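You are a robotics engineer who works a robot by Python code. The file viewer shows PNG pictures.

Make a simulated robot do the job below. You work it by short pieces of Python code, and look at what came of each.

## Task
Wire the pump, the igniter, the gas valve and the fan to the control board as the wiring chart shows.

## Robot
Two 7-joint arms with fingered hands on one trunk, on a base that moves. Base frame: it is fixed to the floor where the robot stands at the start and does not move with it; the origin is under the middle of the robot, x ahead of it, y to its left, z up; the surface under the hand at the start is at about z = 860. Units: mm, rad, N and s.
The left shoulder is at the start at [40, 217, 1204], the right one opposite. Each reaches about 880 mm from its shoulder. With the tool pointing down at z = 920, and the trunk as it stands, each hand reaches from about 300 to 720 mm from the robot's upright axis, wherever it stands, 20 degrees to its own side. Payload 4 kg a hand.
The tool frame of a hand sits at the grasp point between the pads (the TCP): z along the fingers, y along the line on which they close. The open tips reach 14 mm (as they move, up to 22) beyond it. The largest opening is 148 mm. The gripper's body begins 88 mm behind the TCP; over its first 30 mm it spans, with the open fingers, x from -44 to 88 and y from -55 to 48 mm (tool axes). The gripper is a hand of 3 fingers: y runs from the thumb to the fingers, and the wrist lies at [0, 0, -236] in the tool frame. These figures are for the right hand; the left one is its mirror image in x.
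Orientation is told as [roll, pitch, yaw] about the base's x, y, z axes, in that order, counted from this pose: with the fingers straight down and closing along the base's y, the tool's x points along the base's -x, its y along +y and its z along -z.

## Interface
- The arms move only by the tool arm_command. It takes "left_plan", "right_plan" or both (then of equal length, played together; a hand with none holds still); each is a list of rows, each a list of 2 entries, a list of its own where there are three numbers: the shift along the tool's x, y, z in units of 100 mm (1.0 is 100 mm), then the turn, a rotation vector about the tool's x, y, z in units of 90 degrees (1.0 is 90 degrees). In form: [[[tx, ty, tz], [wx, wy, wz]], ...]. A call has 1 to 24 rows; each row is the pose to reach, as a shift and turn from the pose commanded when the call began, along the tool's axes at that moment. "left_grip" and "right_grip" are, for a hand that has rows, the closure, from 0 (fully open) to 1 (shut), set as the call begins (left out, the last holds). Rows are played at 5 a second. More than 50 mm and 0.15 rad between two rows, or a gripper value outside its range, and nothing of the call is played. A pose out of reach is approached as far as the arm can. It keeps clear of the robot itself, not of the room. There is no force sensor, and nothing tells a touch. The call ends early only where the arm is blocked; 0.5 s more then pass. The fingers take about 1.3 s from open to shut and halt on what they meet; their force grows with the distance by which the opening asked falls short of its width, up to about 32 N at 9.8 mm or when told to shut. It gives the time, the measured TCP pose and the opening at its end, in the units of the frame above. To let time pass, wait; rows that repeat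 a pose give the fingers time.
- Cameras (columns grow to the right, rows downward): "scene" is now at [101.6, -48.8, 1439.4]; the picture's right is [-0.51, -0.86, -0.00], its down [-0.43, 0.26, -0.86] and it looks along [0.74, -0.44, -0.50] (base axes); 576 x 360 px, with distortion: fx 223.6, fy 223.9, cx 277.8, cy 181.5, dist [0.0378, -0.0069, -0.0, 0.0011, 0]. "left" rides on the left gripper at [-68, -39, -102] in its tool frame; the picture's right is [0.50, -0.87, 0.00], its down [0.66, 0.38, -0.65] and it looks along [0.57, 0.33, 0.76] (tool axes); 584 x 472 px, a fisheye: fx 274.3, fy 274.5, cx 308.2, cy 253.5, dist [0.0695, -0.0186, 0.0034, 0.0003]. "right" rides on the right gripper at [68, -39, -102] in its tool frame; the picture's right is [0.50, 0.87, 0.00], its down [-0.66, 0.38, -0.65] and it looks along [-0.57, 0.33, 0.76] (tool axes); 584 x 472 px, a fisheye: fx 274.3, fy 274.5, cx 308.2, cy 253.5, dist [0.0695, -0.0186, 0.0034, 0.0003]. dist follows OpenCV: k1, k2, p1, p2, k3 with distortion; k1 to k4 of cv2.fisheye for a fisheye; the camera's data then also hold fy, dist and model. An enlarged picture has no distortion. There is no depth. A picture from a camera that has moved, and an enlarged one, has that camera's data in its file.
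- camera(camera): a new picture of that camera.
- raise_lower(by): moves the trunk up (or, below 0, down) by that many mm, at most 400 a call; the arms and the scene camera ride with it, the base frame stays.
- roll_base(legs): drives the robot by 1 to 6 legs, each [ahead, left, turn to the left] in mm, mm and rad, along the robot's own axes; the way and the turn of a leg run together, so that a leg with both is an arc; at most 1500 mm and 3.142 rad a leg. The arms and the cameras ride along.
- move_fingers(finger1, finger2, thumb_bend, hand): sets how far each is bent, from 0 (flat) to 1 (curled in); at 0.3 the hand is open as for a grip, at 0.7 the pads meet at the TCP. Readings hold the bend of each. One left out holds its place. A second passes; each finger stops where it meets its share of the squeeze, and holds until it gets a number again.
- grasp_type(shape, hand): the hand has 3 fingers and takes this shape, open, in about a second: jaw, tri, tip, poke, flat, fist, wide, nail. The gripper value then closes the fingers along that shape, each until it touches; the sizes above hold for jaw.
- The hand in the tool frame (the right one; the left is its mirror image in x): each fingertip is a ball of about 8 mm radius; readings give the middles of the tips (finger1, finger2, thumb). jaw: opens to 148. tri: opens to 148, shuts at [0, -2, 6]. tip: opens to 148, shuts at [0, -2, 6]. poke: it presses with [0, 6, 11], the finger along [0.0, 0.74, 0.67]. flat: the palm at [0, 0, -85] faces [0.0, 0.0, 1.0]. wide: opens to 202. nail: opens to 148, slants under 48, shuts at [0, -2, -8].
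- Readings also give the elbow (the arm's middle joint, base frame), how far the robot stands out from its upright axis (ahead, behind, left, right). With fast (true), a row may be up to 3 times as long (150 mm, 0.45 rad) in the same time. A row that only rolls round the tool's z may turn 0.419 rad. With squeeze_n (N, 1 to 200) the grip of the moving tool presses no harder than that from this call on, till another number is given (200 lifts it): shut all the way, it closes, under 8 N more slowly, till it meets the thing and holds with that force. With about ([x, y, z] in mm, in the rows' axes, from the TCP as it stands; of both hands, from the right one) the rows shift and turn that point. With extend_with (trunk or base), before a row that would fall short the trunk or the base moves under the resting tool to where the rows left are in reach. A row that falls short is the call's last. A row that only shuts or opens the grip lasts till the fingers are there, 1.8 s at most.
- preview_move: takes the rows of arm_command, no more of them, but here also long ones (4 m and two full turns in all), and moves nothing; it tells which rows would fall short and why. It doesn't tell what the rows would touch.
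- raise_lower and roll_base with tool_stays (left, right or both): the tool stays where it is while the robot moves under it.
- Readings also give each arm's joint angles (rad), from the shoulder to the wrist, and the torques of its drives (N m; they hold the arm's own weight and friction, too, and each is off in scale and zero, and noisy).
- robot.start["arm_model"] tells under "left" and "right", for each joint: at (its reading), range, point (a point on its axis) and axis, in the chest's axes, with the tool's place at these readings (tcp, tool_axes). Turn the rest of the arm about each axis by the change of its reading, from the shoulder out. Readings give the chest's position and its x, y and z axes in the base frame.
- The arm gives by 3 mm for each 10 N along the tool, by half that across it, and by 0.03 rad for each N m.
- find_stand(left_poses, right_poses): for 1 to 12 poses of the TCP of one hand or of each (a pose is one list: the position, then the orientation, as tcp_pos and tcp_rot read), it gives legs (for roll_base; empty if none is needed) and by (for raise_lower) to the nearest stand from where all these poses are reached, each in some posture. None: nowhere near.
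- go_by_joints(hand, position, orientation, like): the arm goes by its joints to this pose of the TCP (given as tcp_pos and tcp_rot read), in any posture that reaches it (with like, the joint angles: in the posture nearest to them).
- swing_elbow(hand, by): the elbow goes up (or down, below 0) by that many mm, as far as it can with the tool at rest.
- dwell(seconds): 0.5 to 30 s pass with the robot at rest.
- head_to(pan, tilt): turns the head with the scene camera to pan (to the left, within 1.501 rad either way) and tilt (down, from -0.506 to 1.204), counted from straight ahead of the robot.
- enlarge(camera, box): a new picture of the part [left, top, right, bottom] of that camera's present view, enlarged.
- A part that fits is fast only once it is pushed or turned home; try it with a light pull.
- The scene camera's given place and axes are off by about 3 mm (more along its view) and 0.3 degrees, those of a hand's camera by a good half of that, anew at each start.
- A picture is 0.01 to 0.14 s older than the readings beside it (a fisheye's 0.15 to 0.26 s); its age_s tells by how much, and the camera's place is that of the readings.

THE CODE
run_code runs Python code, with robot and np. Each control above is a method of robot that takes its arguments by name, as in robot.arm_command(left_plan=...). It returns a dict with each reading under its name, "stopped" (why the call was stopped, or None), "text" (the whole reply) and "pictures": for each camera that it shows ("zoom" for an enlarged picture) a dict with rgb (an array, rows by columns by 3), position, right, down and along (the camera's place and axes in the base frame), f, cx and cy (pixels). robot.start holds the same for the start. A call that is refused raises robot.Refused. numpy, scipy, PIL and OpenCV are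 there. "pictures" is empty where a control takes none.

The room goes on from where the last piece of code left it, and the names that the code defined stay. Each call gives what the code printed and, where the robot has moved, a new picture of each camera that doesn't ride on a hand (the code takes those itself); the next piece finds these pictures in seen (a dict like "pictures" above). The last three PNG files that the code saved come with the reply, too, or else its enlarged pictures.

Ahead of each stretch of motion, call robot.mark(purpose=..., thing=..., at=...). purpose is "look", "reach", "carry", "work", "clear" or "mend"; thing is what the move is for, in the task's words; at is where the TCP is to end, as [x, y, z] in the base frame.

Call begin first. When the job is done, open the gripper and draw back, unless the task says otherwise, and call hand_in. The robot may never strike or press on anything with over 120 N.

Request:
begin()

```text
The code runs in /workdir/runs/start0.
time_s: 0.0
left_tcp_pos: [311.0, -44.9, 1431.1]
left_tcp_rot: [-0.001, 0.002, 0.003]
left_opening: 147.9
left_shape: jaw
left_bend: [0.3, 0.3, 0.3]
left_fingertips: [[-70.6, 41.9, 6.1], [71.8, 41.1, 5.6], [0.3, -82.1, 6.1]]
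left_joint angles: [2.69, -0.023, -1.723, 1.005, -1.588, 2.641, -1.478]
left_joint torques: [9.14, 5.35, 2.37, -4.35, -0.04, 0.02, 0.09]
left_elbow: [201.9, 178.0, 1531.9]
right_tcp_pos: [321.4, -412.8, 1404.8]
right_tcp_rot: [0.003, 0.001, 0.0]
right_opening: 147.9
right_shape: jaw
right_bend: [0.3, 0.3, 0.3]
right_fingertips: [[71.4, 41.1, 5.2], [-71.2, 40.9, 6.0], [0.2, -81.9, 6.2]]
right_joint angles: [-0.002, 2.56, 0.283, 1.281, -1.648, 2.571, 0.604]
right_joint torques: [6.52, 8.8, 3.87, -3.36, 0.01, 0.1, 0.07]
right_elbow: [68.3, -410.4, 1515.3]
trunk travel left (down, up): [-375.0, 131.0]
robot x, y, heading: [-1.6, -0.8, -0.001]
stands out: [406.0, 276.0, 276.0, 502.0]
chest position: [4.2, -1.7, 1203.7]
chest axes: [[1.0, 0.0, -0.0028], [0.0, 1.0, 0.0018], [0.0028, -0.0018, 1.0]]
head pan, tilt: [-0.538, 0.525]
at 0 s; pictures: scene
```

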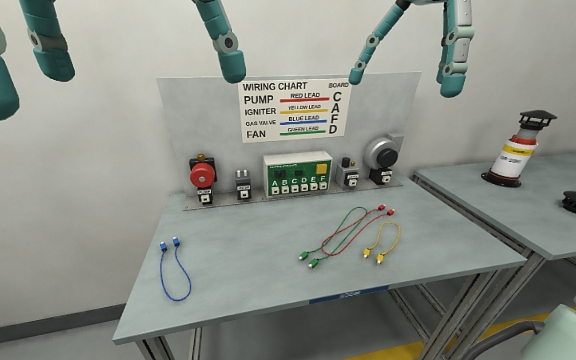

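```python
from PIL import Image
print(robot.start.keys())
s=robot.start['pictures']['scene']
print({k:v for k,v in s.items() if k!='rgb'})
print(robot.start['arm_model'])
def z(box,name,cam='scene'):
    r=robot.enlarge(camera=cam,box=box)
    p=r['pictures']['zoom']
    Image.fromarray(p['rgb']).save(name+'.png')
    print(name,p['rgb'].shape,{k:v for k,v in p.items() if k!='rgb'})
    return p
Z={}
Z['chart']=z([230,70,360,151],'chart')
Z['board']=z([250,140,346,205],'board')
Z['all']=z([140,130,430,320],'all')
```

```text
dict_keys(['stopped', 'text', 'time_s', 'left_tcp_pos', 'left_tcp_rot', 'left_opening', 'left_shape', 'left_bend', 'left_fingertips', 'left_joint angles', 'left_joint torques', 'left_elbow', 'right_tcp_pos', 'right_tcp_rot', 'right_opening', 'right_shape', 'right_bend', 'right_fingertips', 'right_joint angles', 'right_joint torques', 'right_elbow', 'trunk travel left (down, up)', 'robot x, y, heading', 'stands out', 'chest position', 'chest axes', 'head pan, tilt', 'pictures', 'arm_model'])
{'position': array([ 101.6,  -48.8, 1439.4]), 'right': array([-5.114e-01, -8.594e-01, -1.000e-04]), 'down': array([-0.4331,  0.2578, -0.8637]), 'along': array([ 0.7422, -0.4416, -0.504 ]), 'f': 223.6, 'cx': 277.8, 'cy': 181.5, 'fy': 223.9, 'dist': array([ 0.0378, -0.0069, -0.    ,  0.0011,  0.    ]), 'model': 'radial', 'age_s': 0.089}
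{'left': {'at': [2.6892, -0.02286, -1.72177, 1.00496, -1.58755, 2.63999, -1.47864], 'range': [[-1.15192, 2.96706], [-0.40143, 2.56563], [-2.56563, 2.56563], [0.03491, 2.51327], [-2.86234, 2.86234], [-2.86234, 2.86234], [-3.00197, 3.00197]], 'point': [[36.7, 148.5, 0.7], [36.7, 218.7, 0.5], [84.3, 216.4, 99.2], [199.2, 181.2, 326.9], [238.3, 121.4, 387.7], [302.3, -38.3, 465.5], [302.6, -38.5, 410.5]], 'axis': [[0.0, -1.0, 0.0018], [-0.9006, 0.0008, 0.4346], [-0.4345, 0.0212, -0.9004], [0.8919, 0.1496, -0.4268], [-0.339, 0.8458, -0.4119], [0.0768, 0.8642, 0.4972], [-0.0041, 0.0038, 1.0]], 'slides': [False, False, False, False, False, False, False], 'tcp': [303.3, -39.2, 229.8], 'tool_axes': [[-1.0, -0.0011, -0.004], [-0.0011, 1.0, -0.0038], [0.0041, -0.0038, -1.0]]}, 'right': {'at': [-0.00244, 2.56022, 0.28257, 1.28177, -1.64742, 2.57017, 0.60423], 'range': [[-1.15192, 2.96706], [-0.40143, 2.56563], [-2.56563, 2.56563], [0.03491, 2.51327], [-2.86234, 2.86234], [-2.86234, 2.86234], [-3.00197, 3.00197]], 'point': [[36.7, -144.3, 1.2], [36.7, -214.4, 1.3], [36.7, -274.4, 93.0], [65.5, -407.5, 311.5], [139.0, -419.2, 368.5], [312.9, -406.5, 441.2], [313.2, -406.5, 386.2]], 'axis': [[0.0, -1.0, 0.0018], [-1.0, 0.0, -0.0003], [-0.0002, -0.5477, 0.8367], [-0.2789, 0.8035, 0.5259], [0.9204, 0.0675, 0.385], [0.7153, 0.4912, -0.4971], [0.0049, -0.0008, -1.0]], 'slides': [False, False, False, False, False, False, False], 'tcp': [314.1, -406.7, 205.6], 'tool_axes': [[-1.0, 0.0005, -0.0049], [0.0006, 1.0, -0.0008], [0.0049, -0.0008, -1.0]]}}
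chart (358, 576, 3) {'position': array([ 101.6,  -48.8, 1439.4]), 'right': array([-5.114e-01, -8.594e-01, -1.000e-04]), 'down': array([-0.4331,  0.2578, -0.8637]), 'along': array([ 0.7422, -0.4416, -0.504 ]), 'f': 995.5, 'cx': 212.5, 'cy': 492.1, 'age_s': 0.089}
board (358, 576, 3) {'position': array([ 101.6,  -48.8, 1439.4]), 'right': array([-5.114e-01, -8.594e-01, -1.000e-04]), 'down': array([-0.4331,  0.2578, -0.8637]), 'along': array([ 0.7422, -0.4416, -0.504 ]), 'f': 1235.1, 'cx': 177.0, 'cy': 228.6, 'age_s': 0.089}
all (358, 576, 3) {'position': array([ 101.6,  -48.8, 1439.4]), 'right': array([-5.114e-01, -8.594e-01, -1.000e-04]), 'down': array([-0.4331,  0.2578, -0.8637]), 'along': array([ 0.7422, -0.4416, -0.504 ]), 'f': 426.6, 'cx': 275.3, 'cy': 97.8, 'age_s': 0.089}
at 0 s; pictures: chart.png, board.png, all.png
```

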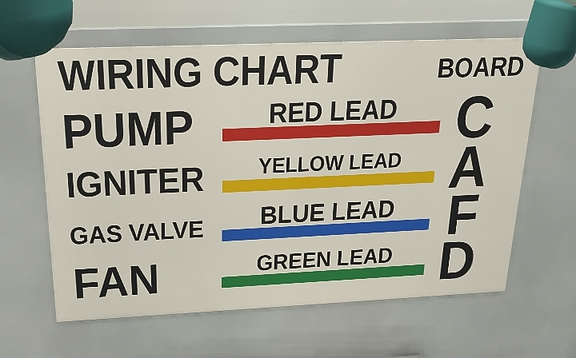

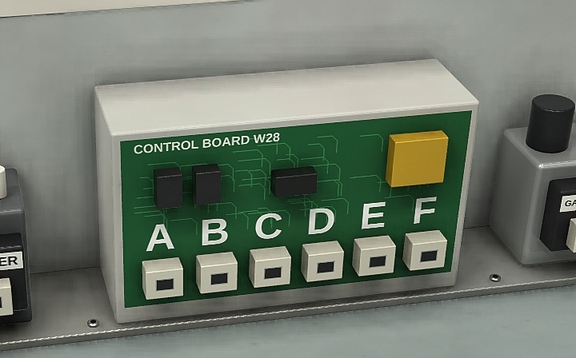

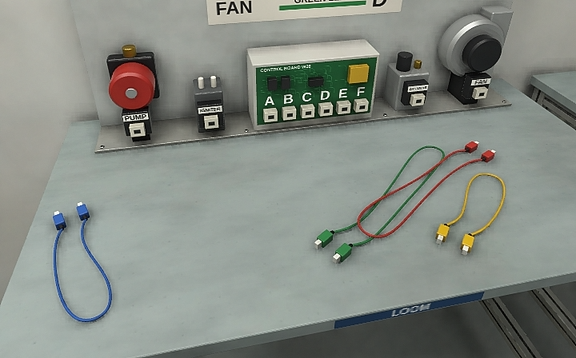

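```python
Z['blue']=z([145,228,205,265],'blue')
Z['green']=z([285,238,345,275],'green')
Z['ry']=z([350,198,410,235],'ry')
```

```text
blue (358, 576, 3) {'position': array([ 101.6,  -48.8, 1439.4]), 'right': array([-5.114e-01, -8.594e-01, -1.000e-04]), 'down': array([-0.4331,  0.2578, -0.8637]), 'along': array([ 0.7422, -0.4416, -0.504 ]), 'f': 2172.7, 'cx': 1276.8, 'cy': -445.6, 'age_s': 0.089}
green (358, 576, 3) {'position': array([ 101.6,  -48.8, 1439.4]), 'right': array([-5.114e-01, -8.594e-01, -1.000e-04]), 'down': array([-0.4331,  0.2578, -0.8637]), 'along': array([ 0.7422, -0.4416, -0.504 ]), 'f': 2162.1, 'cx': -69.1, 'cy': -540.7, 'age_s': 0.089}
ry (358, 576, 3) {'position': array([ 101.6,  -48.8, 1439.4]), 'right': array([-5.114e-01, -8.594e-01, -1.000e-04]), 'down': array([-0.4331,  0.2578, -0.8637]), 'along': array([ 0.7422, -0.4416, -0.504 ]), 'f': 2177.4, 'cx': -695.8, 'cy': -158.4, 'age_s': 0.089}
at 0 s; pictures: blue.png, green.png, ry.png
```

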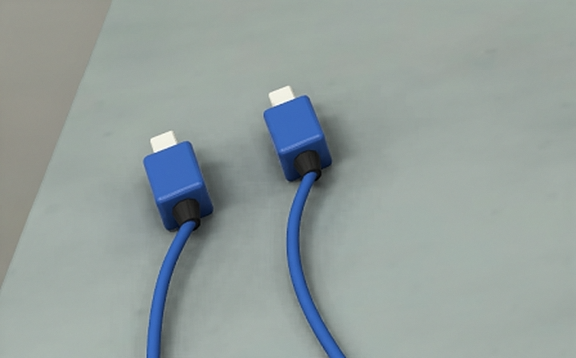

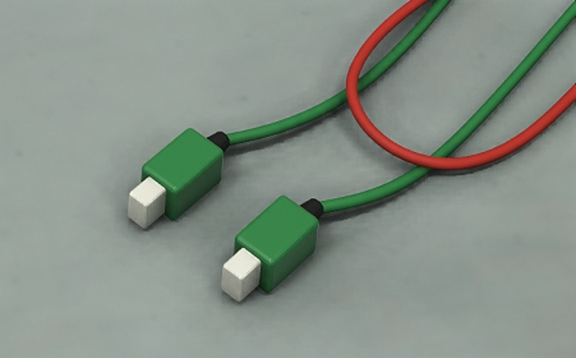

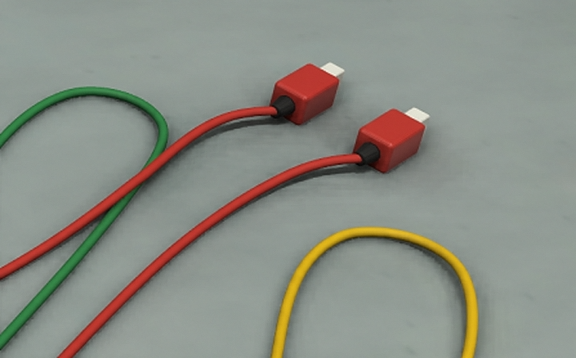

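```python
Z['yel']=z([350,230,410,267],'yel')
Z['pi']=z([180,165,260,215],'pi')
Z['gf']=z([330,150,410,200],'gf')
```

```text
yel (358, 576, 3) {'position': array([ 101.6,  -48.8, 1439.4]), 'right': array([-5.114e-01, -8.594e-01, -1.000e-04]), 'down': array([-0.4331,  0.2578, -0.8637]), 'along': array([ 0.7422, -0.4416, -0.504 ]), 'f': 2177.4, 'cx': -693.9, 'cy': -465.1, 'age_s': 0.089}
pi (358, 576, 3) {'position': array([ 101.6,  -48.8, 1439.4]), 'right': array([-5.114e-01, -8.594e-01, -1.000e-04]), 'down': array([-0.4331,  0.2578, -0.8637]), 'along': array([ 0.7422, -0.4416, -0.504 ]), 'f': 1606.2, 'cx': 701.0, 'cy': 118.4, 'age_s': 0.089}
gf (358, 576, 3) {'position': array([ 101.6,  -48.8, 1439.4]), 'right': array([-5.114e-01, -8.594e-01, -1.000e-04]), 'down': array([-0.4331,  0.2578, -0.8637]), 'along': array([ 0.7422, -0.4416, -0.504 ]), 'f': 1611.4, 'cx': -369.5, 'cy': 225.7, 'age_s': 0.089}
at 0 s; pictures: yel.png, pi.png, gf.png
```

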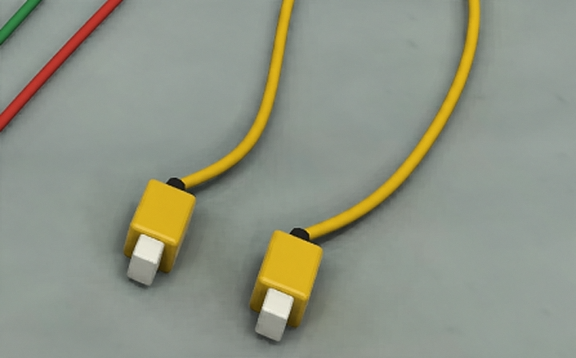

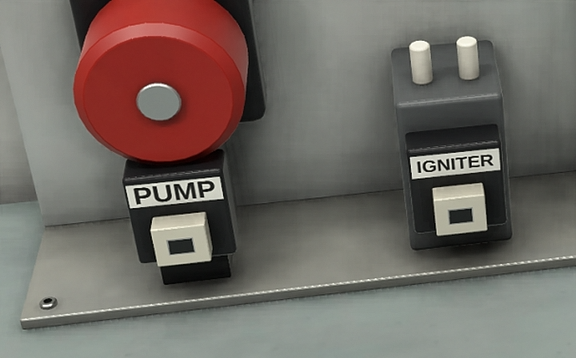

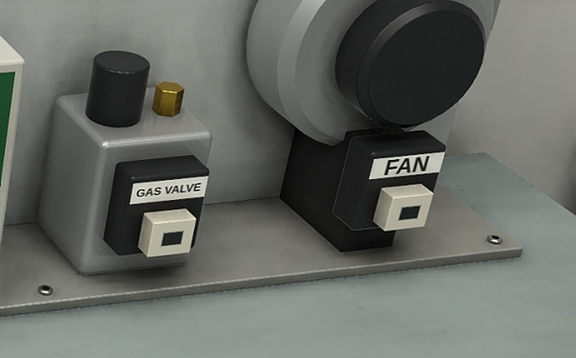

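```python
import cv2
from scipy.spatial.transform import Rotation as Rot
np.set_printoptions(precision=1,suppress=True,linewidth=160)
def ray(p,u,v):
    f=p['f'];fy=p.get('fy',f)
    x=(u-p['cx'])/f;y=(v-p['cy'])/fy
    if 'dist' in p and p.get('dist') is not None:
        K=np.array([[f,0,p['cx']],[0,fy,p['cy']],[0,0,1.]])
        pt=np.array([[[u,v]]],float)
        if p.get('model')=='radial':
            x,y=cv2.undistortPointsIter(pt,K,np.array(p['dist'],float),None,None,(3,100,1e-9))[0,0]
        else:
            x,y=cv2.fisheye.undistortPoints(pt,K,np.array(p['dist'],float))[0,0]
    d=p['right']*x+p['down']*y+p['along']
    return np.array(p['position'],float),d/np.linalg.norm(d)
def onz(p,u,v,z):
    o,d=ray(p,u,v);return o+d*(z-o[2])/d[2]
def proj(p,X):
    X=np.atleast_2d(X)-p['position']
    c=np.stack([X@p['right'],X@p['down'],X@p['along']],1)
    f=p['f'];fy=p.get('fy',f)
    K=np.array([[f,0,p['cx']],[0,fy,p['cy']],[0,0,1.]])
    if p.get('dist') is None: return np.stack([c[:,0]/c[:,2]*f+p['cx'],c[:,1]/c[:,2]*fy+p['cy']],1)
    if p['model']=='radial': return cv2.projectPoints(c,np.zeros(3),np.zeros(3),K,np.array(p['dist'],float))[0][:,0]
    return cv2.fisheye.projectPoints(c[None],np.zeros(3),np.zeros(3),K,np.array(p['dist'],float))[0][0]
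def tri(*obs):
    A=np.zeros((3,3));b=np.zeros(3);rs=[]
    for p,u,v in obs:
        o,d=ray(p,u,v);M=np.eye(3)-np.outer(d,d);A+=M;b+=M@o;rs.append((o,M))
    X=np.linalg.solve(A,b)
    return X,[round(float(np.linalg.norm(M@(X-o))),1) for o,M in rs]
def cam(c,name=None):
    p=robot.camera(camera=c)['pictures'][c]
    Image.fromarray(p['rgb']).save((name or c)+'.png');return p
L0=cam('left');R0=cam('right')
print({k:v for k,v in L0.items() if k!='rgb'})
for n,uv in dict(tl=(114,343),tr=(527,260),bl=(168,195),br=(404,177),plate_l=(183,210),plate_r=(403,185),blue1=(163,246),blue2=(176,242),g1=(304,256),g2=(313,264),r1=(381,207),r2=(391,212),y1=(367,253),y2=(380,259)).items():
    print(n,onz(s,*uv,860))
```

```text
{'position': array([ 378.2,  -81.1, 1533.7]), 'right': array([-0.5, -0.9,  0. ]), 'down': array([-0.7,  0.4,  0.7]), 'along': array([-0.6,  0.3, -0.8]), 'f': 274.3, 'cx': 308.2, 'cy': 253.5, 'fy': 274.5, 'dist': array([ 0.1, -0. ,  0. ,  0. ]), 'model': 'fisheye', 'age_s': 0.233}
tl [521.2 134.9 860. ]
tr [ 136.7 -977.6  860. ]
bl [1108.5  -56.2  860. ]
br [  655.9 -1150.2   860. ]
plate_l [954.8 -92.9 860. ]
plate_r [  608.6 -1071.    860. ]
blue1 [780.4   4.2 860. ]
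blue2 [777.  -36.6 860. ]
g1 [ 497.1 -383.5  860. ]
g2 [ 457.3 -388.9  860. ]
r1 [ 544.2 -824.6  860. ]
r2 [ 501.1 -830.5  860. ]
y1 [ 402.4 -570.2  860. ]
y2 [ 365. -586.  860.]
at 0 s; pictures: left.png, right.png
```

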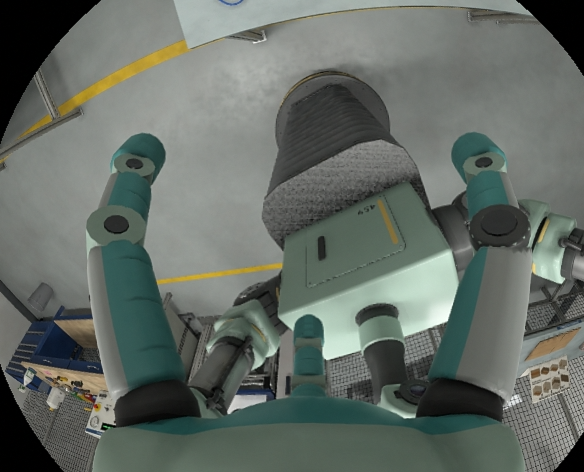

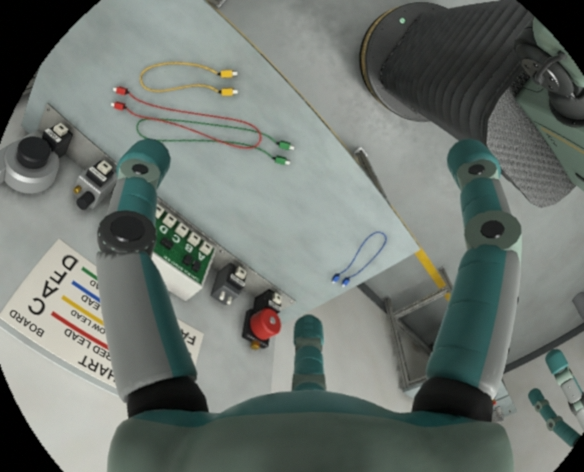

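```python
np.set_printoptions(precision=3,suppress=True,linewidth=160)
print({k:v for k,v in R0.items() if k!='rgb'})
Z['Rleads']=z([100,50,310,180],'Rleads','right')
Z['Rblue']=z([310,220,410,300],'Rblue','right')
Z['Rpi']=z([150,200,300,350],'Rpi','right')
```

```text
{'position': array([ 255.2, -451.6, 1507.6]), 'right': array([-0.499,  0.867,  0.002]), 'down': array([0.656, 0.376, 0.654]), 'along': array([ 0.567,  0.328, -0.756]), 'f': 274.3, 'cx': 308.2, 'cy': 253.5, 'fy': 274.5, 'dist': array([ 0.07 , -0.019,  0.003,  0.   ]), 'model': 'fisheye', 'age_s': 0.165}
Rleads (584, 584, 3) {'position': array([ 255.2, -451.6, 1507.6]), 'right': array([-0.499,  0.867,  0.002]), 'down': array([0.656, 0.376, 0.654]), 'along': array([ 0.567,  0.328, -0.756]), 'f': 514.2, 'cx': 579.9, 'cy': 645.3, 'age_s': 0.165}
Rblue (584, 584, 3) {'position': array([ 255.2, -451.6, 1507.6]), 'right': array([-0.499,  0.867,  0.002]), 'down': array([0.656, 0.376, 0.654]), 'along': array([ 0.567,  0.328, -0.756]), 'f': 1530.4, 'cx': -10.6, 'cy': 253.2, 'age_s': 0.165}
Rpi (584, 584, 3) {'position': array([ 255.2, -451.6, 1507.6]), 'right': array([-0.499,  0.867,  0.002]), 'down': array([0.656, 0.376, 0.654]), 'along': array([ 0.567,  0.328, -0.756]), 'f': 927.2, 'cx': 611.4, 'cy': 205.7, 'age_s': 0.165}
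at 0 s; pictures: Rleads.png, Rblue.png, Rpi.png
```

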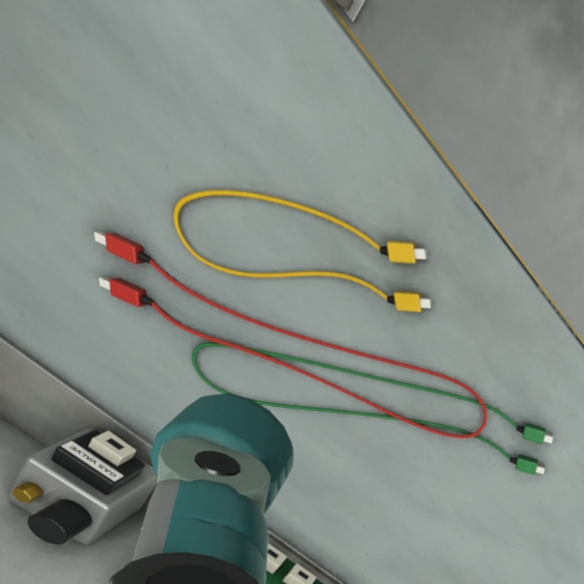

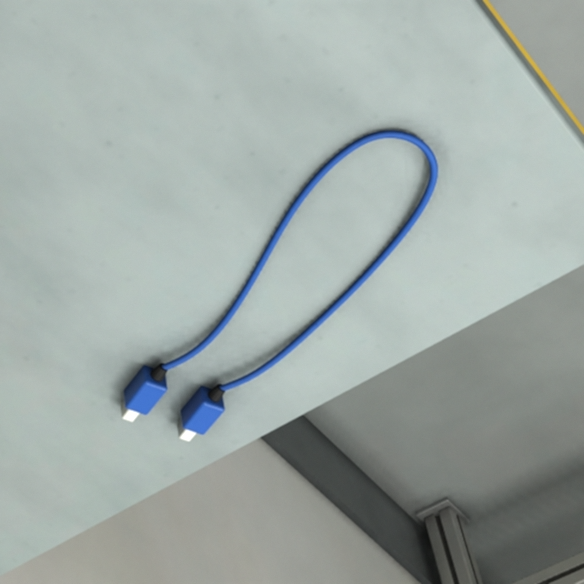

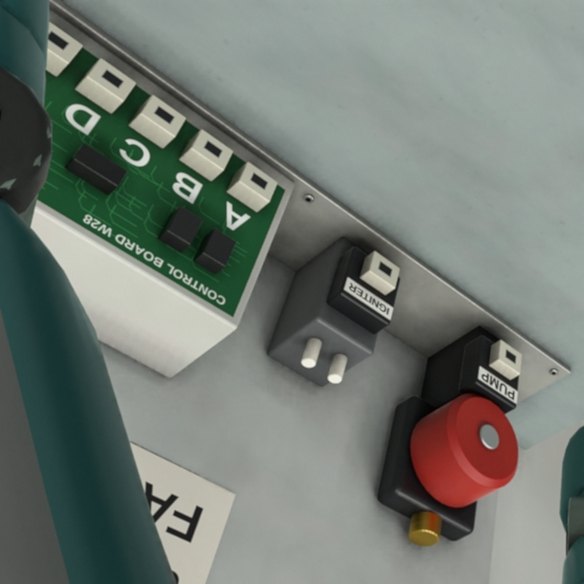

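```python
np.set_printoptions(precision=1,suppress=True,linewidth=160)
for n,a,b in [('A',('board',164,285),('Rpi',258,181)),('B',('board',219,279),('Rpi',211,148)),('C',('board',273,273),('Rpi',164,115)),('D',('board',326,268),('Rpi',114,80)),
 ('ign',('pi',461,216),('Rpi',380,268)),('pump',('pi',181,246),('Rpi',510,358)),('gas',('gf',172,238),('Rleads',116,442)),
 ('screwL',('pi',48,302),('Rpi',554,371)),('screw2',('board',93,323),('Rpi',308,198)),('plateL',('pi',21,321),('Rpi',571,371)),
 ('blue1top',('blue',172,165),('Rblue',206,410)),('blue2top',('blue',294,122),('Rblue',147,390)),
 ('g1',('green',181,160),('Rleads',527,465)),('g2',('green',277,228),('Rleads',535,434)),
 ('y1',('yel',162,212),('Rleads',408,302)),('y2',('yel',290,262),('Rleads',401,252)),
 ('r1',('ry',307,81),('Rleads',126,292)),('r2',('ry',392,127),('Rleads',122,247))]:
    print(n,*tri((Z[a[0]],a[1],a[2]),(Z[b[0]],b[1],b[2])))
```

```text
A [ 824.  -463.   905.3] [4.6, 4.6]
B [ 809.2 -505.8  905. ] [4.5, 4.5]
C [ 791.7 -545.9  907.6] [5.0, 5.0]
D [ 775.3 -586.1  908.9] [5.7, 5.7]
ign [ 875.8 -337.2  900.4] [4.1, 4.1]
pump [ 924.6 -181.4  905.4] [4.9, 4.9]
gas [ 696.8 -807.6  908.1] [4.1, 4.1]
screwL [ 974.5 -108.4  859.1] [3.4, 3.4]
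screw2 [ 864.5 -418.5  860.1] [4.5, 4.5]
plateL [968.2 -90.9 856.2] [3.7, 3.7]
blue1top [779.5   3.6 865.4] [0.7, 0.7]
blue2top [783.2 -36.8 863.4] [1.6, 1.6]
g1 [ 504.  -383.6  864.6] [4.0, 4.0]
g2 [ 463.8 -392.3  866.6] [4.3, 4.3]
y1 [ 409.2 -568.   864.5] [5.1, 5.1]
y2 [ 372.2 -586.8  864.9] [5.0, 5.0]
r1 [ 545.4 -821.9  866.8] [4.7, 4.7]
r2 [ 505.5 -825.7  866.1] [4.4, 4.4]
at 0 s; pictures: none, as the robot has not moved
```

```python
Z['Ry']=z([205,60,251,106],'Ry','right')
Z['Rg']=z([260,130,306,176],'Rg','right')
Z['Rr']=z([98,75,144,121],'Rr','right')
```

```text
Ry (584, 584, 3) {'position': array([ 255.2, -451.6, 1507.6]), 'right': array([-0.5,  0.9,  0. ]), 'down': array([0.7, 0.4, 0.7]), 'along': array([ 0.6,  0.3, -0.8]), 'f': 2178.6, 'cx': 1040.7, 'cy': 1870.6, 'age_s': 0.165}
Rg (584, 584, 3) {'position': array([ 255.2, -451.6, 1507.6]), 'right': array([-0.5,  0.9,  0. ]), 'down': array([0.7, 0.4, 0.7]), 'along': array([ 0.6,  0.3, -0.8]), 'f': 2178.6, 'cx': 504.8, 'cy': 1129.0, 'age_s': 0.165}
Rr (584, 584, 3) {'position': array([ 255.2, -451.6, 1507.6]), 'right': array([-0.5,  0.9,  0. ]), 'down': array([0.7, 0.4, 0.7]), 'along': array([ 0.6,  0.3, -0.8]), 'f': 1604.3, 'cx': 1733.7, 'cy': 1491.3, 'age_s': 0.165}
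at 0 s; pictures: Ry.png, Rg.png, Rr.png
```

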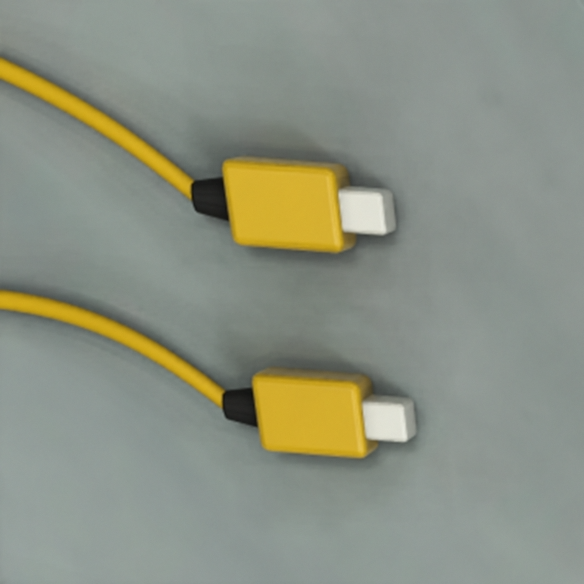

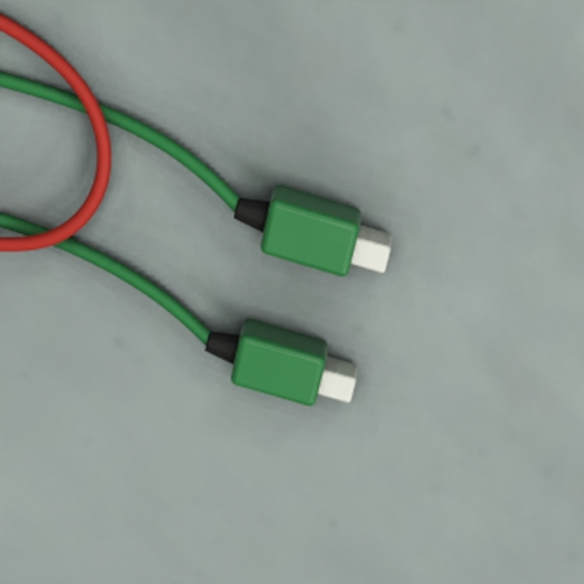

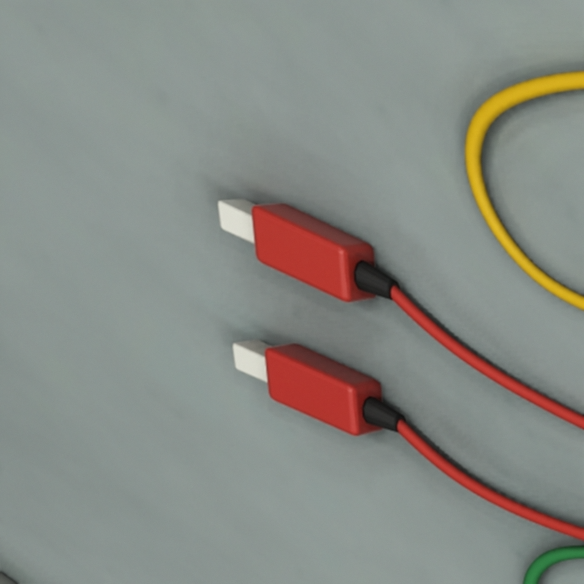

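```python
def quad(p,pts,z):
    P=np.array([onz(p,u,v,z) for u,v in pts]);print(P[:,:2].ravel(),[round(float(np.linalg.norm(P[i]-P[(i+1)%4])),1) for i in range(4)]);return P
quad(Z['Ry'],[(222,161),(335,169),(344,252),(233,243)],875)
quad(Z['Ry'],[(339,191),(384,194),(387,235),(343,232)],870)
quad(Z['Rg'],[(268,204),(355,225),(346,275),(261,253)],875)
quad(Z['Rg'],[(357,238),(390,246),(385,272),(352,264)],870)
quad(Z['green'],[(141,168),(189,126),(223,146),(176,191)],875)
quad(Z['green'],[(128,197),(148,177),(166,186),(146,206)],870)
quad(Z['blue'],[(142,158),(190,140),(203,183),(155,202)],875)
# heights
def vh(p,top,bot,z):
    T=onz(p,*top,z);o,d=ray(p,*bot);t=np.linalg.norm((T-o)[:2])/np.linalg.norm(d[:2]);return T[2]-(o+d*t)[2]
print(vh(Z['green'],(176,191),(174,221),875),vh(Z['green'],(146,206),(145,229),870))
print(vh(Z['yel'],(131,257),(128,278),870))
# socket: on the vertical plane
th=np.radians(-19.5);N=np.array([np.cos(th),np.sin(th),0]);Lf=np.array([-N[1],N[0],0]);U=np.array([0,0,1.])
def onplane(p,u,v,P0,n):
    o,d=ray(p,u,v);return o+d*((P0-o)@n)/(d@n)
Z['AB']=z([266,180,302,202],'AB')
Image.fromarray(Z['AB']['rgb']).resize((1152,716),Image.BICUBIC).save('AB.png')
```

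```text
[ 374.2 -597.5  362.7 -574.7  376.5 -568.   387.8 -591. ] [25.5, 15.3, 25.6, 15.1]
[ 367.  -573.6  362.3 -564.3  369.4 -561.2  373.9 -570.3] [10.3, 7.7, 10.2, 7.7]
[ 464.4 -406.4  457.4 -382.6  471.1 -378.4  477.6 -402.2] [24.8, 14.3, 24.7, 13.8]
[ 461.9 -379.9  459.2 -370.7  466.4 -368.5  469.1 -377.8] [9.6, 7.5, 9.7, 7.5]
[ 496.4 -364.7  502.8 -389.3  490.  -393.8  482.7 -369. ] [25.4, 13.6, 25.9, 14.3]
[ 492.1 -356.8  495.6 -367.3  489.4 -370.2  486.1 -359.7] [11.1, 6.8, 11.1, 6.7]
[776.1  11.1 776.7  -4.5 752.7  -5.6 751.8   9.7] [15.6, 24.0, 15.3, 24.3]
14.304584615071121 10.996637545243061
9.59925110491497
AB (358, 576, 3) {'position': array([ 101.6,  -48.8, 1439.4]), 'right': array([-0.5, -0.9, -0. ]), 'down': array([-0.4,  0.3, -0.9]), 'along': array([ 0.7, -0.4, -0.5]), 'f': 3576.5, 'cx': 188.9, 'cy': 27.5, 'age_s': 0.089}
at 0 s; pictures: AB.png
```

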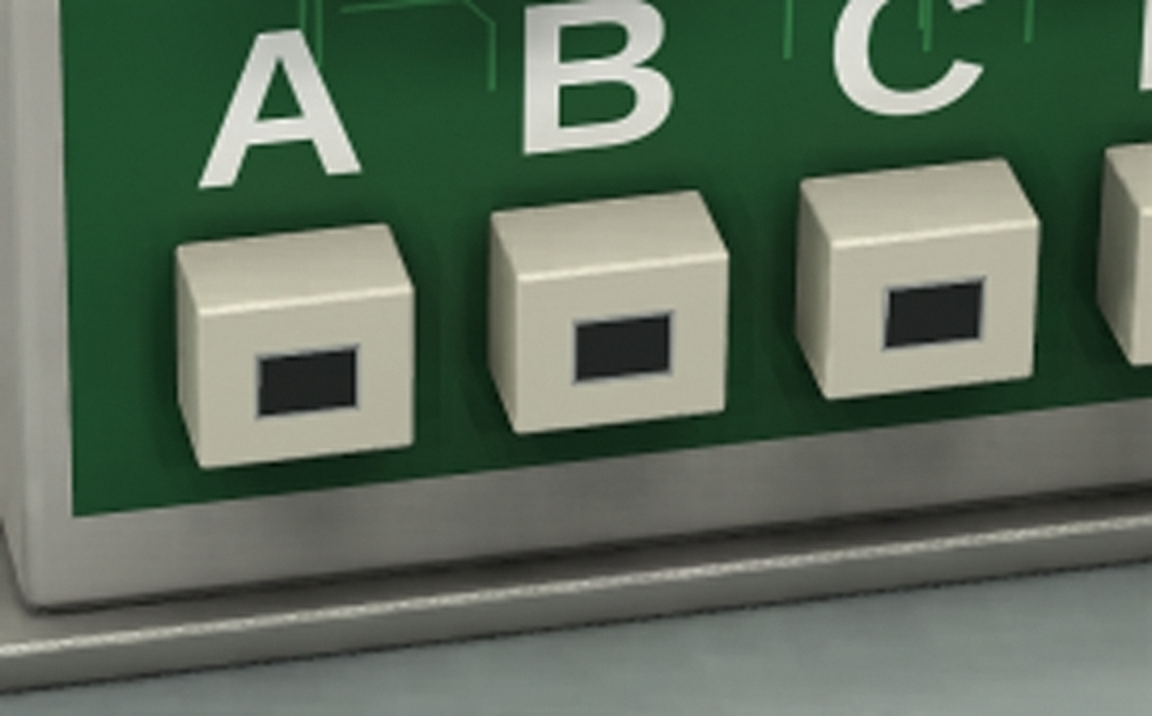

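```python
PA=np.array([824,-463,905.3])
for pts in ([(256,354),(360,343),(360,408),(256,419)],[(200,310),(414,288),(413,444),(201,468)],[(572,320),(675,309),(673,373),(572,385)]):
    P=np.array([onplane(Z['AB'],(u-.5)/2,(v-.5)/2,PA,N) for u,v in pts]);print(np.c_[(P-PA)@Lf,P[:,2]].ravel())
def zz(box,name,cam='scene',k=2):
    p=robot.enlarge(camera=cam,box=box)['pictures']['zoom'];Z[name]=p
    im=Image.fromarray(p['rgb']);im.resize((im.width*k,im.height*k),Image.BICUBIC).save(name+'.png');return p
zz([294,247,326,271],'g2');zz([358,245,390,267],'y2');zz([152,232,188,254],'b2');
```

```text
[  3.5 906.2 -11.1 906.2 -11.1 895.5   3.6 895.5]
[ 11.3 914.3 -18.7 914.2 -18.6 888.5  11.5 888.4]
[-41.2 906.2 -55.9 906.2 -55.8 895.6 -41.3 895.4]
at 0 s; pictures: g2.png, y2.png, b2.png
```

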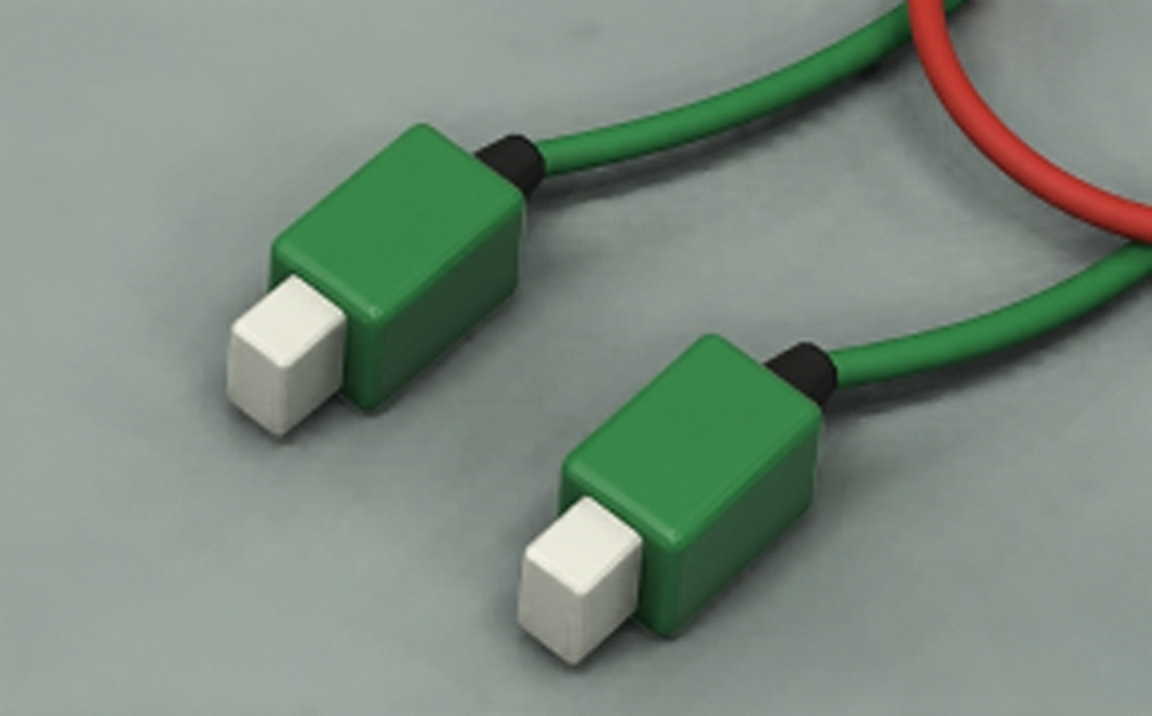

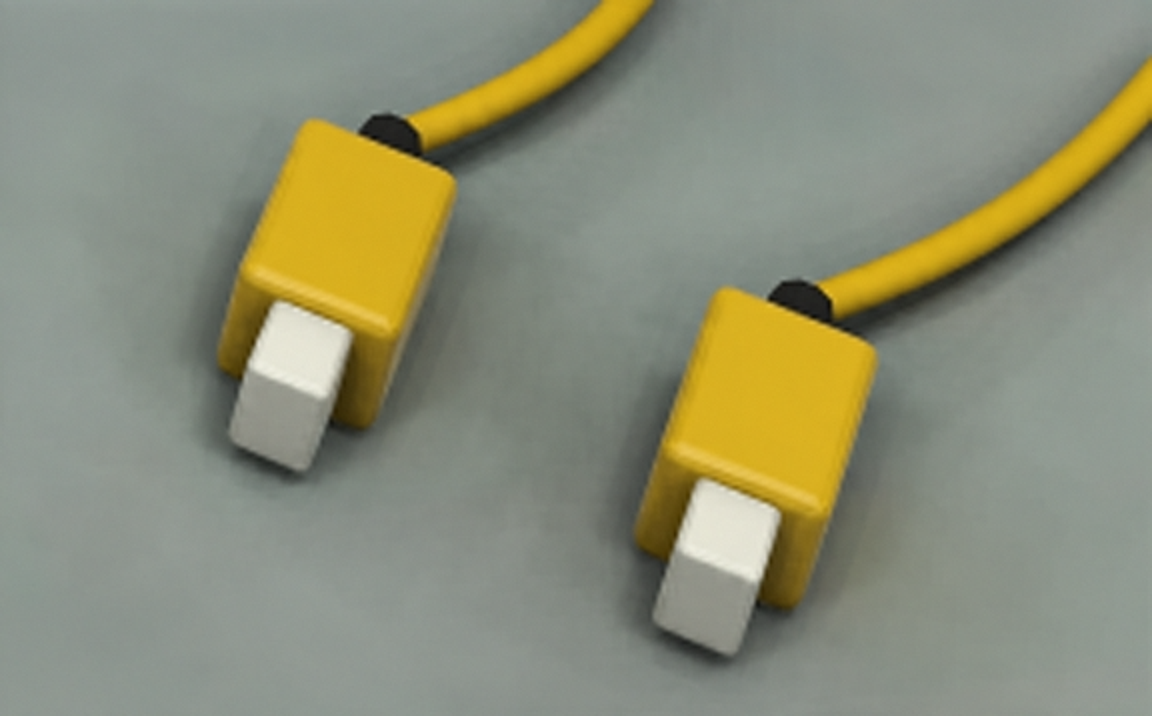

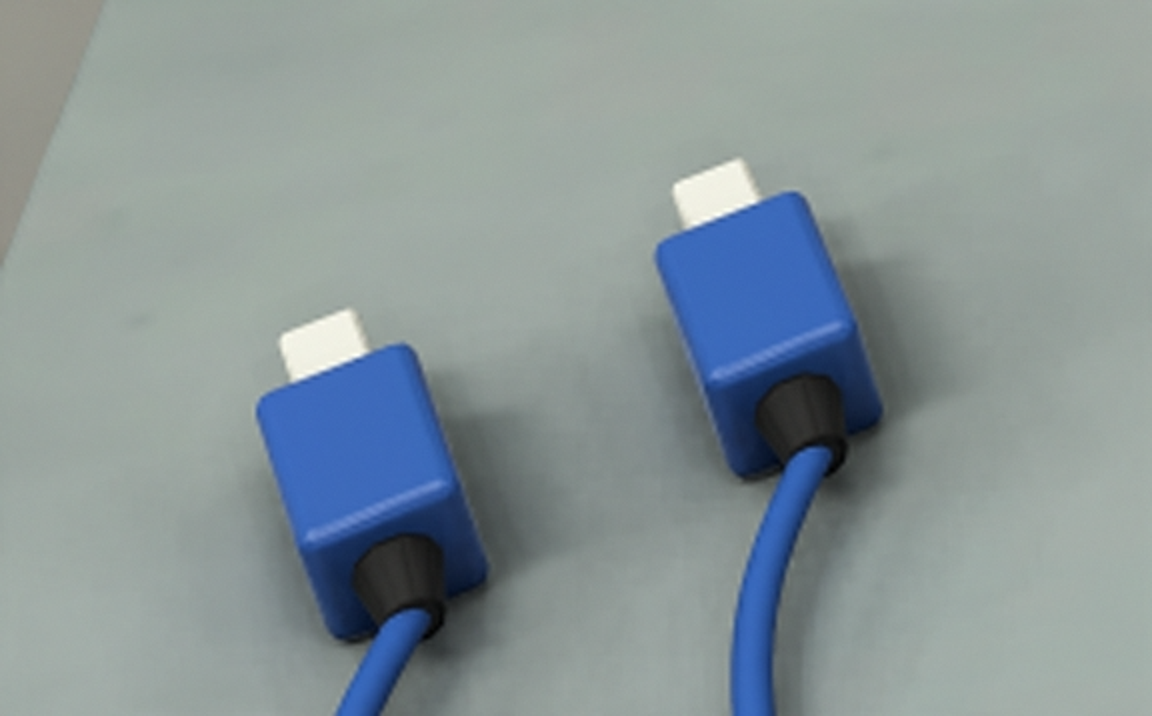

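```python
from scipy.optimize import least_squares
def fitplug(p,obs,x0,k=2,zt=858):
    # obs: (part, s_a, s_l, s_u, u, v)
    def pts(x):
        cx,cy,yaw,Lb,Wb,Hb,Ln,Wn,Hn=x
        a=np.array([np.cos(yaw),np.sin(yaw),0]);l=np.array([-a[1],a[0],0]);c=np.array([cx,cy,zt+Hb/2])
        out=[]
        for part,sa,sl,su,u,v in obs:
            if part=='b': out.append(c+a*sa*Lb/2+l*sl*Wb/2+U*su*Hb/2)
            else: out.append(c+a*(Lb/2+(Ln if sa>0 else 0))+l*sl*Wn/2+U*su*Hn/2)
        return np.array(out)
    uv=np.array([[(o[4]-.5)/k,(o[5]-.5)/k] for o in obs])
    r=least_squares(lambda x:(proj(p,pts(x))-uv).ravel(),x0)
    print(r.x,np.degrees(r.x[2]),np.abs(r.fun).max())
# green 1: nose points to +y; l = -x (picture right/near side)
fitplug(Z['g2'],[('n',1,-1,1,230,324),('n',1,1,1,282,366),('n',1,1,-1,279,439),('n',1,-1,-1,226,396),('n',-1,-1,1,294,273),('n',-1,1,1,347,315),
 ('b',1,-1,1,270,243),('b',1,1,1,373,320),('b',-1,1,1,528,199),('b',-1,-1,1,420,120),('b',1,1,-1,370,417),('b',-1,1,-1,519,291)],[500,-383,1.85,26,16,16,10,8,12])
fitplug(Z['y2'],[('n',1,-1,1,247,370),('n',1,1,1,330,398),('n',1,1,-1,306,475),('n',1,-1,-1,228,443),('n',-1,-1,1,277,299),('n',-1,1,1,353,326),
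 ('b',1,-1,1,240,272),('b',1,1,1,393,335),('b',-1,1,1,460,176),('b',-1,-1,1,308,115),('b',1,1,-1,371,433),('b',1,-1,-1,215,368)],[402,-570,2.0,26,16,16,10,8,12])
```

```text
[ 494.3 -380.6    1.8   24.7   15.    14.5   10.2    7.6   11. ] 102.39054173935742 1.515700052577813
[ 400.5 -563.4    2.    25.    15.3   13.9   10.5    7.6   11. ] 116.19495357080743 1.9660215775267034
at 0 s; pictures: none, as the robot has not moved
```

```python
R0M=np.array([[-1,0,0],[0,1,0],[0,0,-1.]])
def rpy2R(r): return Rot.from_euler('xyz',r).as_matrix()@R0M
def R2rpy(R): return Rot.from_matrix(R@R0M.T).as_euler('xyz')
st=robot.start
def pose(h,st_=None):
    q=st_ or st
    return np.array(q[h+'_tcp_pos'],float),rpy2R(q[h+'_tcp_rot'])
def totool(p,h,st_=None):
    t,R=pose(h,st_);q=dict(p);q['position']=R.T@(p['position']-t)
    for k in('right','down','along'):q[k]=R.T@p[k]
    return q
Rt=totool(R0,'right');print(Rt['position'],Rt['right']*100,Rt['down']*100,Rt['along']*100)
for n,uv,off in [('big',(126,232),11),('small',(140,169),9)]:
    print('thumb',n,onplane(Rt,*uv,np.array([off,0,0.]),np.array([1.,0,0])))
e=np.array([.866,.5,0]);n1=np.array([.5,-.866,0])
for n,uv,off in [('big',(492,229),11),('small',(477,169),9)]:
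    X=onplane(Rt,*uv,n1*off,n1);print('f1',n,X@e,X[2])
print(proj(Rt,np.array(st['right_fingertips'])))
zz([330,0,500,106],'rh')
zz([40,130,260,440],'th','right',1)
```

```text
[  66.3  -38.5 -102.8] [49.9 86.7  0.1] [-65.6  37.8 -65.4] [-56.7  32.5  75.7]
thumb big [ 11.  -61.3 -52. ]
thumb small [  9.  -73.5 -20.5]
f1 big 61.637375478686224 -51.05569924165947
f1 small 73.0783267903323 -20.273997121516544
[[470.7 153.8]
 [308.7 324.4]
 [149.2 153.3]]
at 0 s; pictures: rh.png, th.png
```

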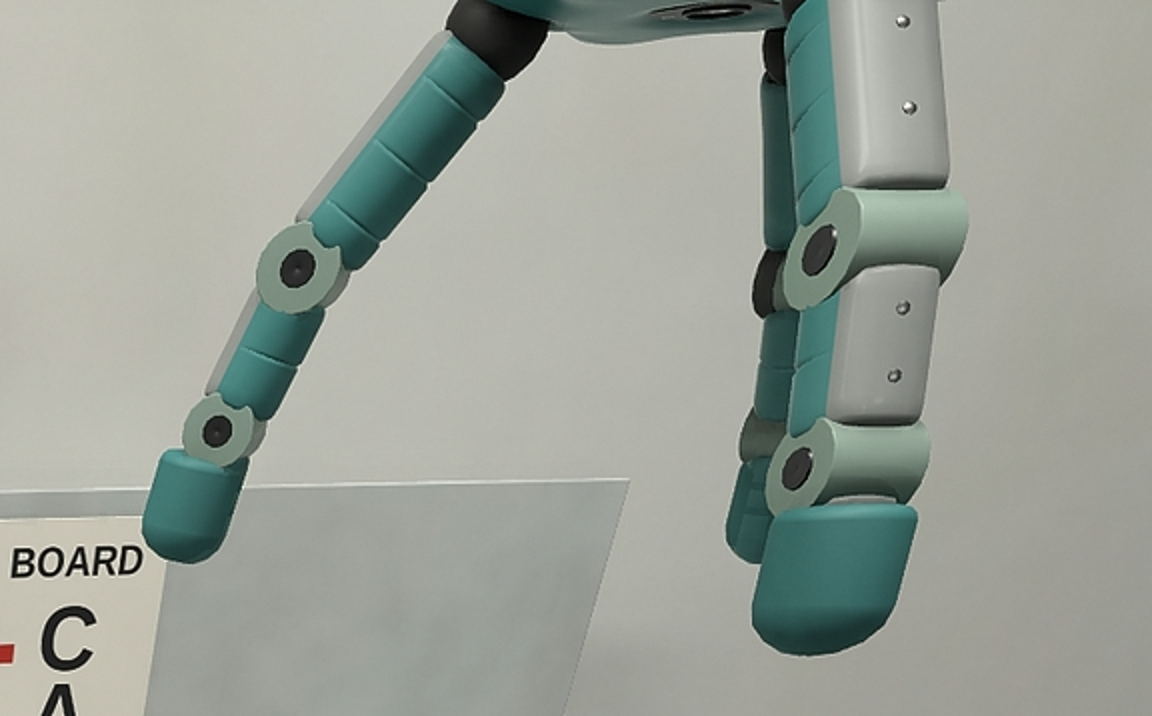

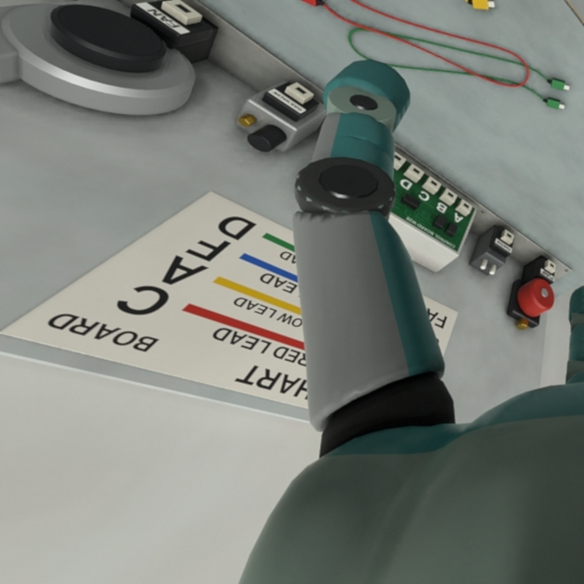

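```python
AM=robot.start['arm_model']
def fk(h,q):
    m=AM[h];R=np.eye(3);t=np.zeros(3);pts=[];axs=[]
    for i in range(7):
        a=np.array(m['axis'][i]);a=a/np.linalg.norm(a);p=np.array(m['point'][i])
        pts.append(R@p+t);axs.append(R@a)
        Ri=Rot.from_rotvec(a*(q[i]-m['at'][i])).as_matrix()
        t=R@(p-Ri@p)+t;R=R@Ri
    return R@np.array(m['tcp'])+t,R@np.array(m['tool_axes']).T,np.array(pts),np.array(axs)
print(fk('right',st['right_joint angles'])[:2])
print(fk('right',np.zeros(7)))
def Rz(a): return Rot.from_euler('z',a).as_matrix()
def ik(h,t,R,q0,it=150,wq=0.0,qn=None):
    q=np.array(q0,float);rg=np.array(AM[h]['range'])
    for i in range(it):
        p,Rc,pts,axs=fk(h,q)
        e=np.r_[(t-p)/300,Rot.from_matrix(R@Rc.T).as_rotvec()]
        J=np.c_[np.cross(axs,p-pts)/300,axs].T
        Ji=J.T@np.linalg.inv(J@J.T+1e-3*np.eye(6))
        dq=Ji@e
        if qn is not None and i<it-20: dq+=(np.eye(7)-Ji@J)@(qn-q)*0.1
        n=np.abs(dq).max()
        if n>0.3:dq*=0.3/n
        q=np.clip(q+dq,rg[:,0]+.03,rg[:,1]-.03)
        if np.linalg.norm(e)<1e-4 and qn is None:break
    return q,np.linalg.norm(e)
# plug poses, first map (bench frame n,l)
def nl(X): return np.array([X@N,X@Lf,X[2]])
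for n,p,a,b in [('r1',Z['Rr'],(353,410),(266,366)),('r2',Z['Rr'],(343,272),(253,226)),('y1',Z['Ry'],(256,413),(364,420)),('y2',Z['Ry'],(228,202),(340,210)),('g1',Z['Rg'],(235,361),(321,382)),('g2',Z['Rg'],(264,229),(351,250)),('b1',Z['blue'],(179,192),(166,149)),('b2',Z['blue'],(302,143),(286,102))]:
    A=onz(p,*a,872);B=onz(p,*b,872);d=B-A
    print(n,(A+B)/2,nl((A+B)/2),round(np.degrees(np.arctan2(d[1],d[0])),1))
```

```text
(array([ 314. , -406.7,  205.9]), array([[-1.,  0.,  0.],
       [ 0.,  1., -0.],
       [-0., -0., -1.]]))
(array([  39.2, -216.1, -877.3]), array([[-0.,  1.,  0.],
       [ 1., -0., -0.],
       [-0.,  0., -1.]]), array([[  36.7, -144.3,    1.2],
       [  36.7, -214.4,    1.3],
       [  37. , -214.6, -108.3],
       [  67.8, -215. , -363.9],
       [  38. , -215.2, -452.8],
       [  38.6, -215.6, -641.7],
       [  38.8, -215.7, -696.7]]), array([[ 0. , -1. ,  0. ],
       [-1. , -0. , -0. ],
       [ 0. , -0. , -1. ],
       [ 0. , -1. ,  0. ],
       [ 0. , -0. , -1. ],
       [ 0. , -0.9, -0.5],
       [ 0. , -0. , -1. ]]))
r1 [ 548.7 -819.9  872. ] [ 790.9 -589.8  872. ] -89.1
r2 [ 508.8 -822.9  872. ] [ 754.3 -605.9  872. ] -88.1
y1 [ 412.7 -565.5  872. ] [ 577.8 -395.3  872. ] 116.7
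y2 [ 375.7 -583.4  872. ] [ 548.9 -424.5  872. ] 116.6
g1 [ 507.3 -382.6  872. ] [ 605.9 -191.3  872. ] 105.7
g2 [ 468.6 -392.1  872. ] [ 572.6 -213.2  872. ] 106.4
b1 [768.   3. 872.] [722.9 259.1 872. ] 2.9
b2 [770.6 -37.5 872. ] [738.9 221.9 872. ] 3.3
at 0 s; pictures: none, as the robot has not moved
```

```python
def unit(v): v=np.array(v,float);return v/np.linalg.norm(v)
FD={'f1':np.array([.866,.5,0]),'f2':np.array([-.866,.5,0]),'th':np.array([0,-1.,0])}
def tipz(r): return 14-8*((r-45)/37)**2
def tip(f,r): return FD[f]*r+np.array([0,0,tipz(r)])
def graspT(Tup,Tlo,sig,beta,a0=-4,u0=1.5):
    # returns plug (lying frame) in tool: R (cols a,l,u), centre
    l=sig*unit(Tup-Tlo);zp=unit(np.array([0,0,1.])-l*l[2]);w=np.cross(zp,l)
    a=np.sin(beta)*zp+np.cos(beta)*w;u=np.cross(a,l)
    Rp=np.c_[a,l,u];return Rp,(Tup+Tlo)/2-a*a0-u*u0
def toolfor(Rw,cw,G):
    R=Rw@G[0].T;return cw-R@G[1],R
def lying(yaw): return Rz(yaw)
def rolled(sig): return Rz(th)@Rot.from_euler('x',sig*np.pi/2).as_matrix()
def B(n,l,z): return N*n+Lf*l+U*z
rng=np.random.default_rng(0)
def sols(h,t,R,n0,l0,zc=1204,k=14):
    Rb=Rz(th);tc=Rb.T@(t-B(n0,l0,zc));Rc=Rb.T@R;out=[];rg=np.array(AM[h]['range'])
    for i in range(k):
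        q,e=ik(h,tc,Rc,rng.uniform(rg[:,0],rg[:,1])*.7+.3*np.array([.5,.6,0,1.3,0,0,0]),it=70,qn=np.array([.5,.7,0,1.3,0,0,0]))
        if e<2e-3 and not any(np.abs(q-o).max()<.5 for o in out): out.append(q)
    return out
np.set_printoptions(precision=2,suppress=True,linewidth=160)
for name,G,sig in [('R2',graspT(tip('th',4),tip('f2',27),1,np.radians(55)),1),('R1',graspT(tip('f1',4),tip('f2',27),-1,np.radians(55)),-1)]:
    print(name)
    for lab,Rw,cw,l0 in [('pick r1',lying(np.radians(-89)),B(790,-590,865),-200),('ins C',rolled(sig),B(918,-250,902),-200),('pick y',lying(np.radians(116)),B(570,-400,865),-50),('pick b',lying(np.radians(3)),B(730,240,865),100)]:
        t,R=toolfor(Rw,cw,G);print(' ',lab,'z',R[:,2])
        for q in sols('right',t,R,190,l0): print('     ',q,'elbow',fk('right',q)[2][3]+[0,0,1204])
```

```text
R2
  pick r1 z [-0.25 -0.79 -0.55]
      [ 0.87 -0.25  0.48  0.93 -0.95 -1.71  2.32] elbow [ 327.92 -138.17  996.19]
      [ 1.55  0.18 -2.54  0.93 -2.27  1.76 -0.82] elbow [ 398.61 -263.61 1174.36]
  ins C z [ 0.93  0.26 -0.26]
      [ 1.28  0.49 -1.84  1.31 -0.63 -0.37 -1.75] elbow [ 356.35 -361.26 1102.32]
      [ 0.58 -0.06  0.01  1.31  1.03 -0.97  1.66] elbow [ 262.95 -191.94  917.81]
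      [ 1.17  0.51 -1.64  1.31  2.56  0.29  0.88] elbow [ 344.41 -365.58 1075.64]
      [ 0.77  0.38 -0.83  1.31 -2.46  0.42 -1.05] elbow [ 295.05 -328.81  971.83]
  pick y z [-0.11  0.83 -0.55]
      [ 1.03  1.09 -1.4   1.15 -1.49  2.06  0.79] elbow [ 206.58 -524.79 1109.67]
      [ 1.59  0.33  2.47  1.15  0.16  2.19 -0.43] elbow [ 376.47 -351.03 1189.77]
  pick b z [ 0.8  -0.22 -0.55]
R1
  pick r1 z [ 0.28 -0.79 -0.55]
      [ 0.41  0.11 -0.05  1.71 -0.08 -1.75 -1.22] elbow [ 209.12 -252.3   884.09]
      [ 0.52 -0.36  0.53  1.71  1.93  1.21  0.58] elbow [ 232.66 -101.27  916.95]
  ins C z [ 0.56 -0.79 -0.26]
      [ 0.92 -0.28 -0.87  0.69 -0.29 -1.63 -2.27] elbow [ 323.33  -90.79 1013.18]
      [ 1.42 -0.35 -2.54  0.69 -2.75  1.59  0.55] elbow [ 367.2   -74.35 1131.08]
  pick y z [-0.58  0.6  -0.55]
      [ 1.44  0.67 -2.21  0.86 -1.55  2.35 -2.97] elbow [ 332.21 -423.64 1148.37]
      [ 1.38  0.03  2.03  0.86 -1.   -2.68  1.28] elbow [ 391.86 -253.09 1123.34]
  pick b z [ 0.78  0.3  -0.55]
      [ 0.94  0.25 -1.43  1.76  0.53 -1.13 -1.3 ] elbow [ 331.55 -276.29  996.54]
at 0 s; pictures: none, as the robot has not moved
```

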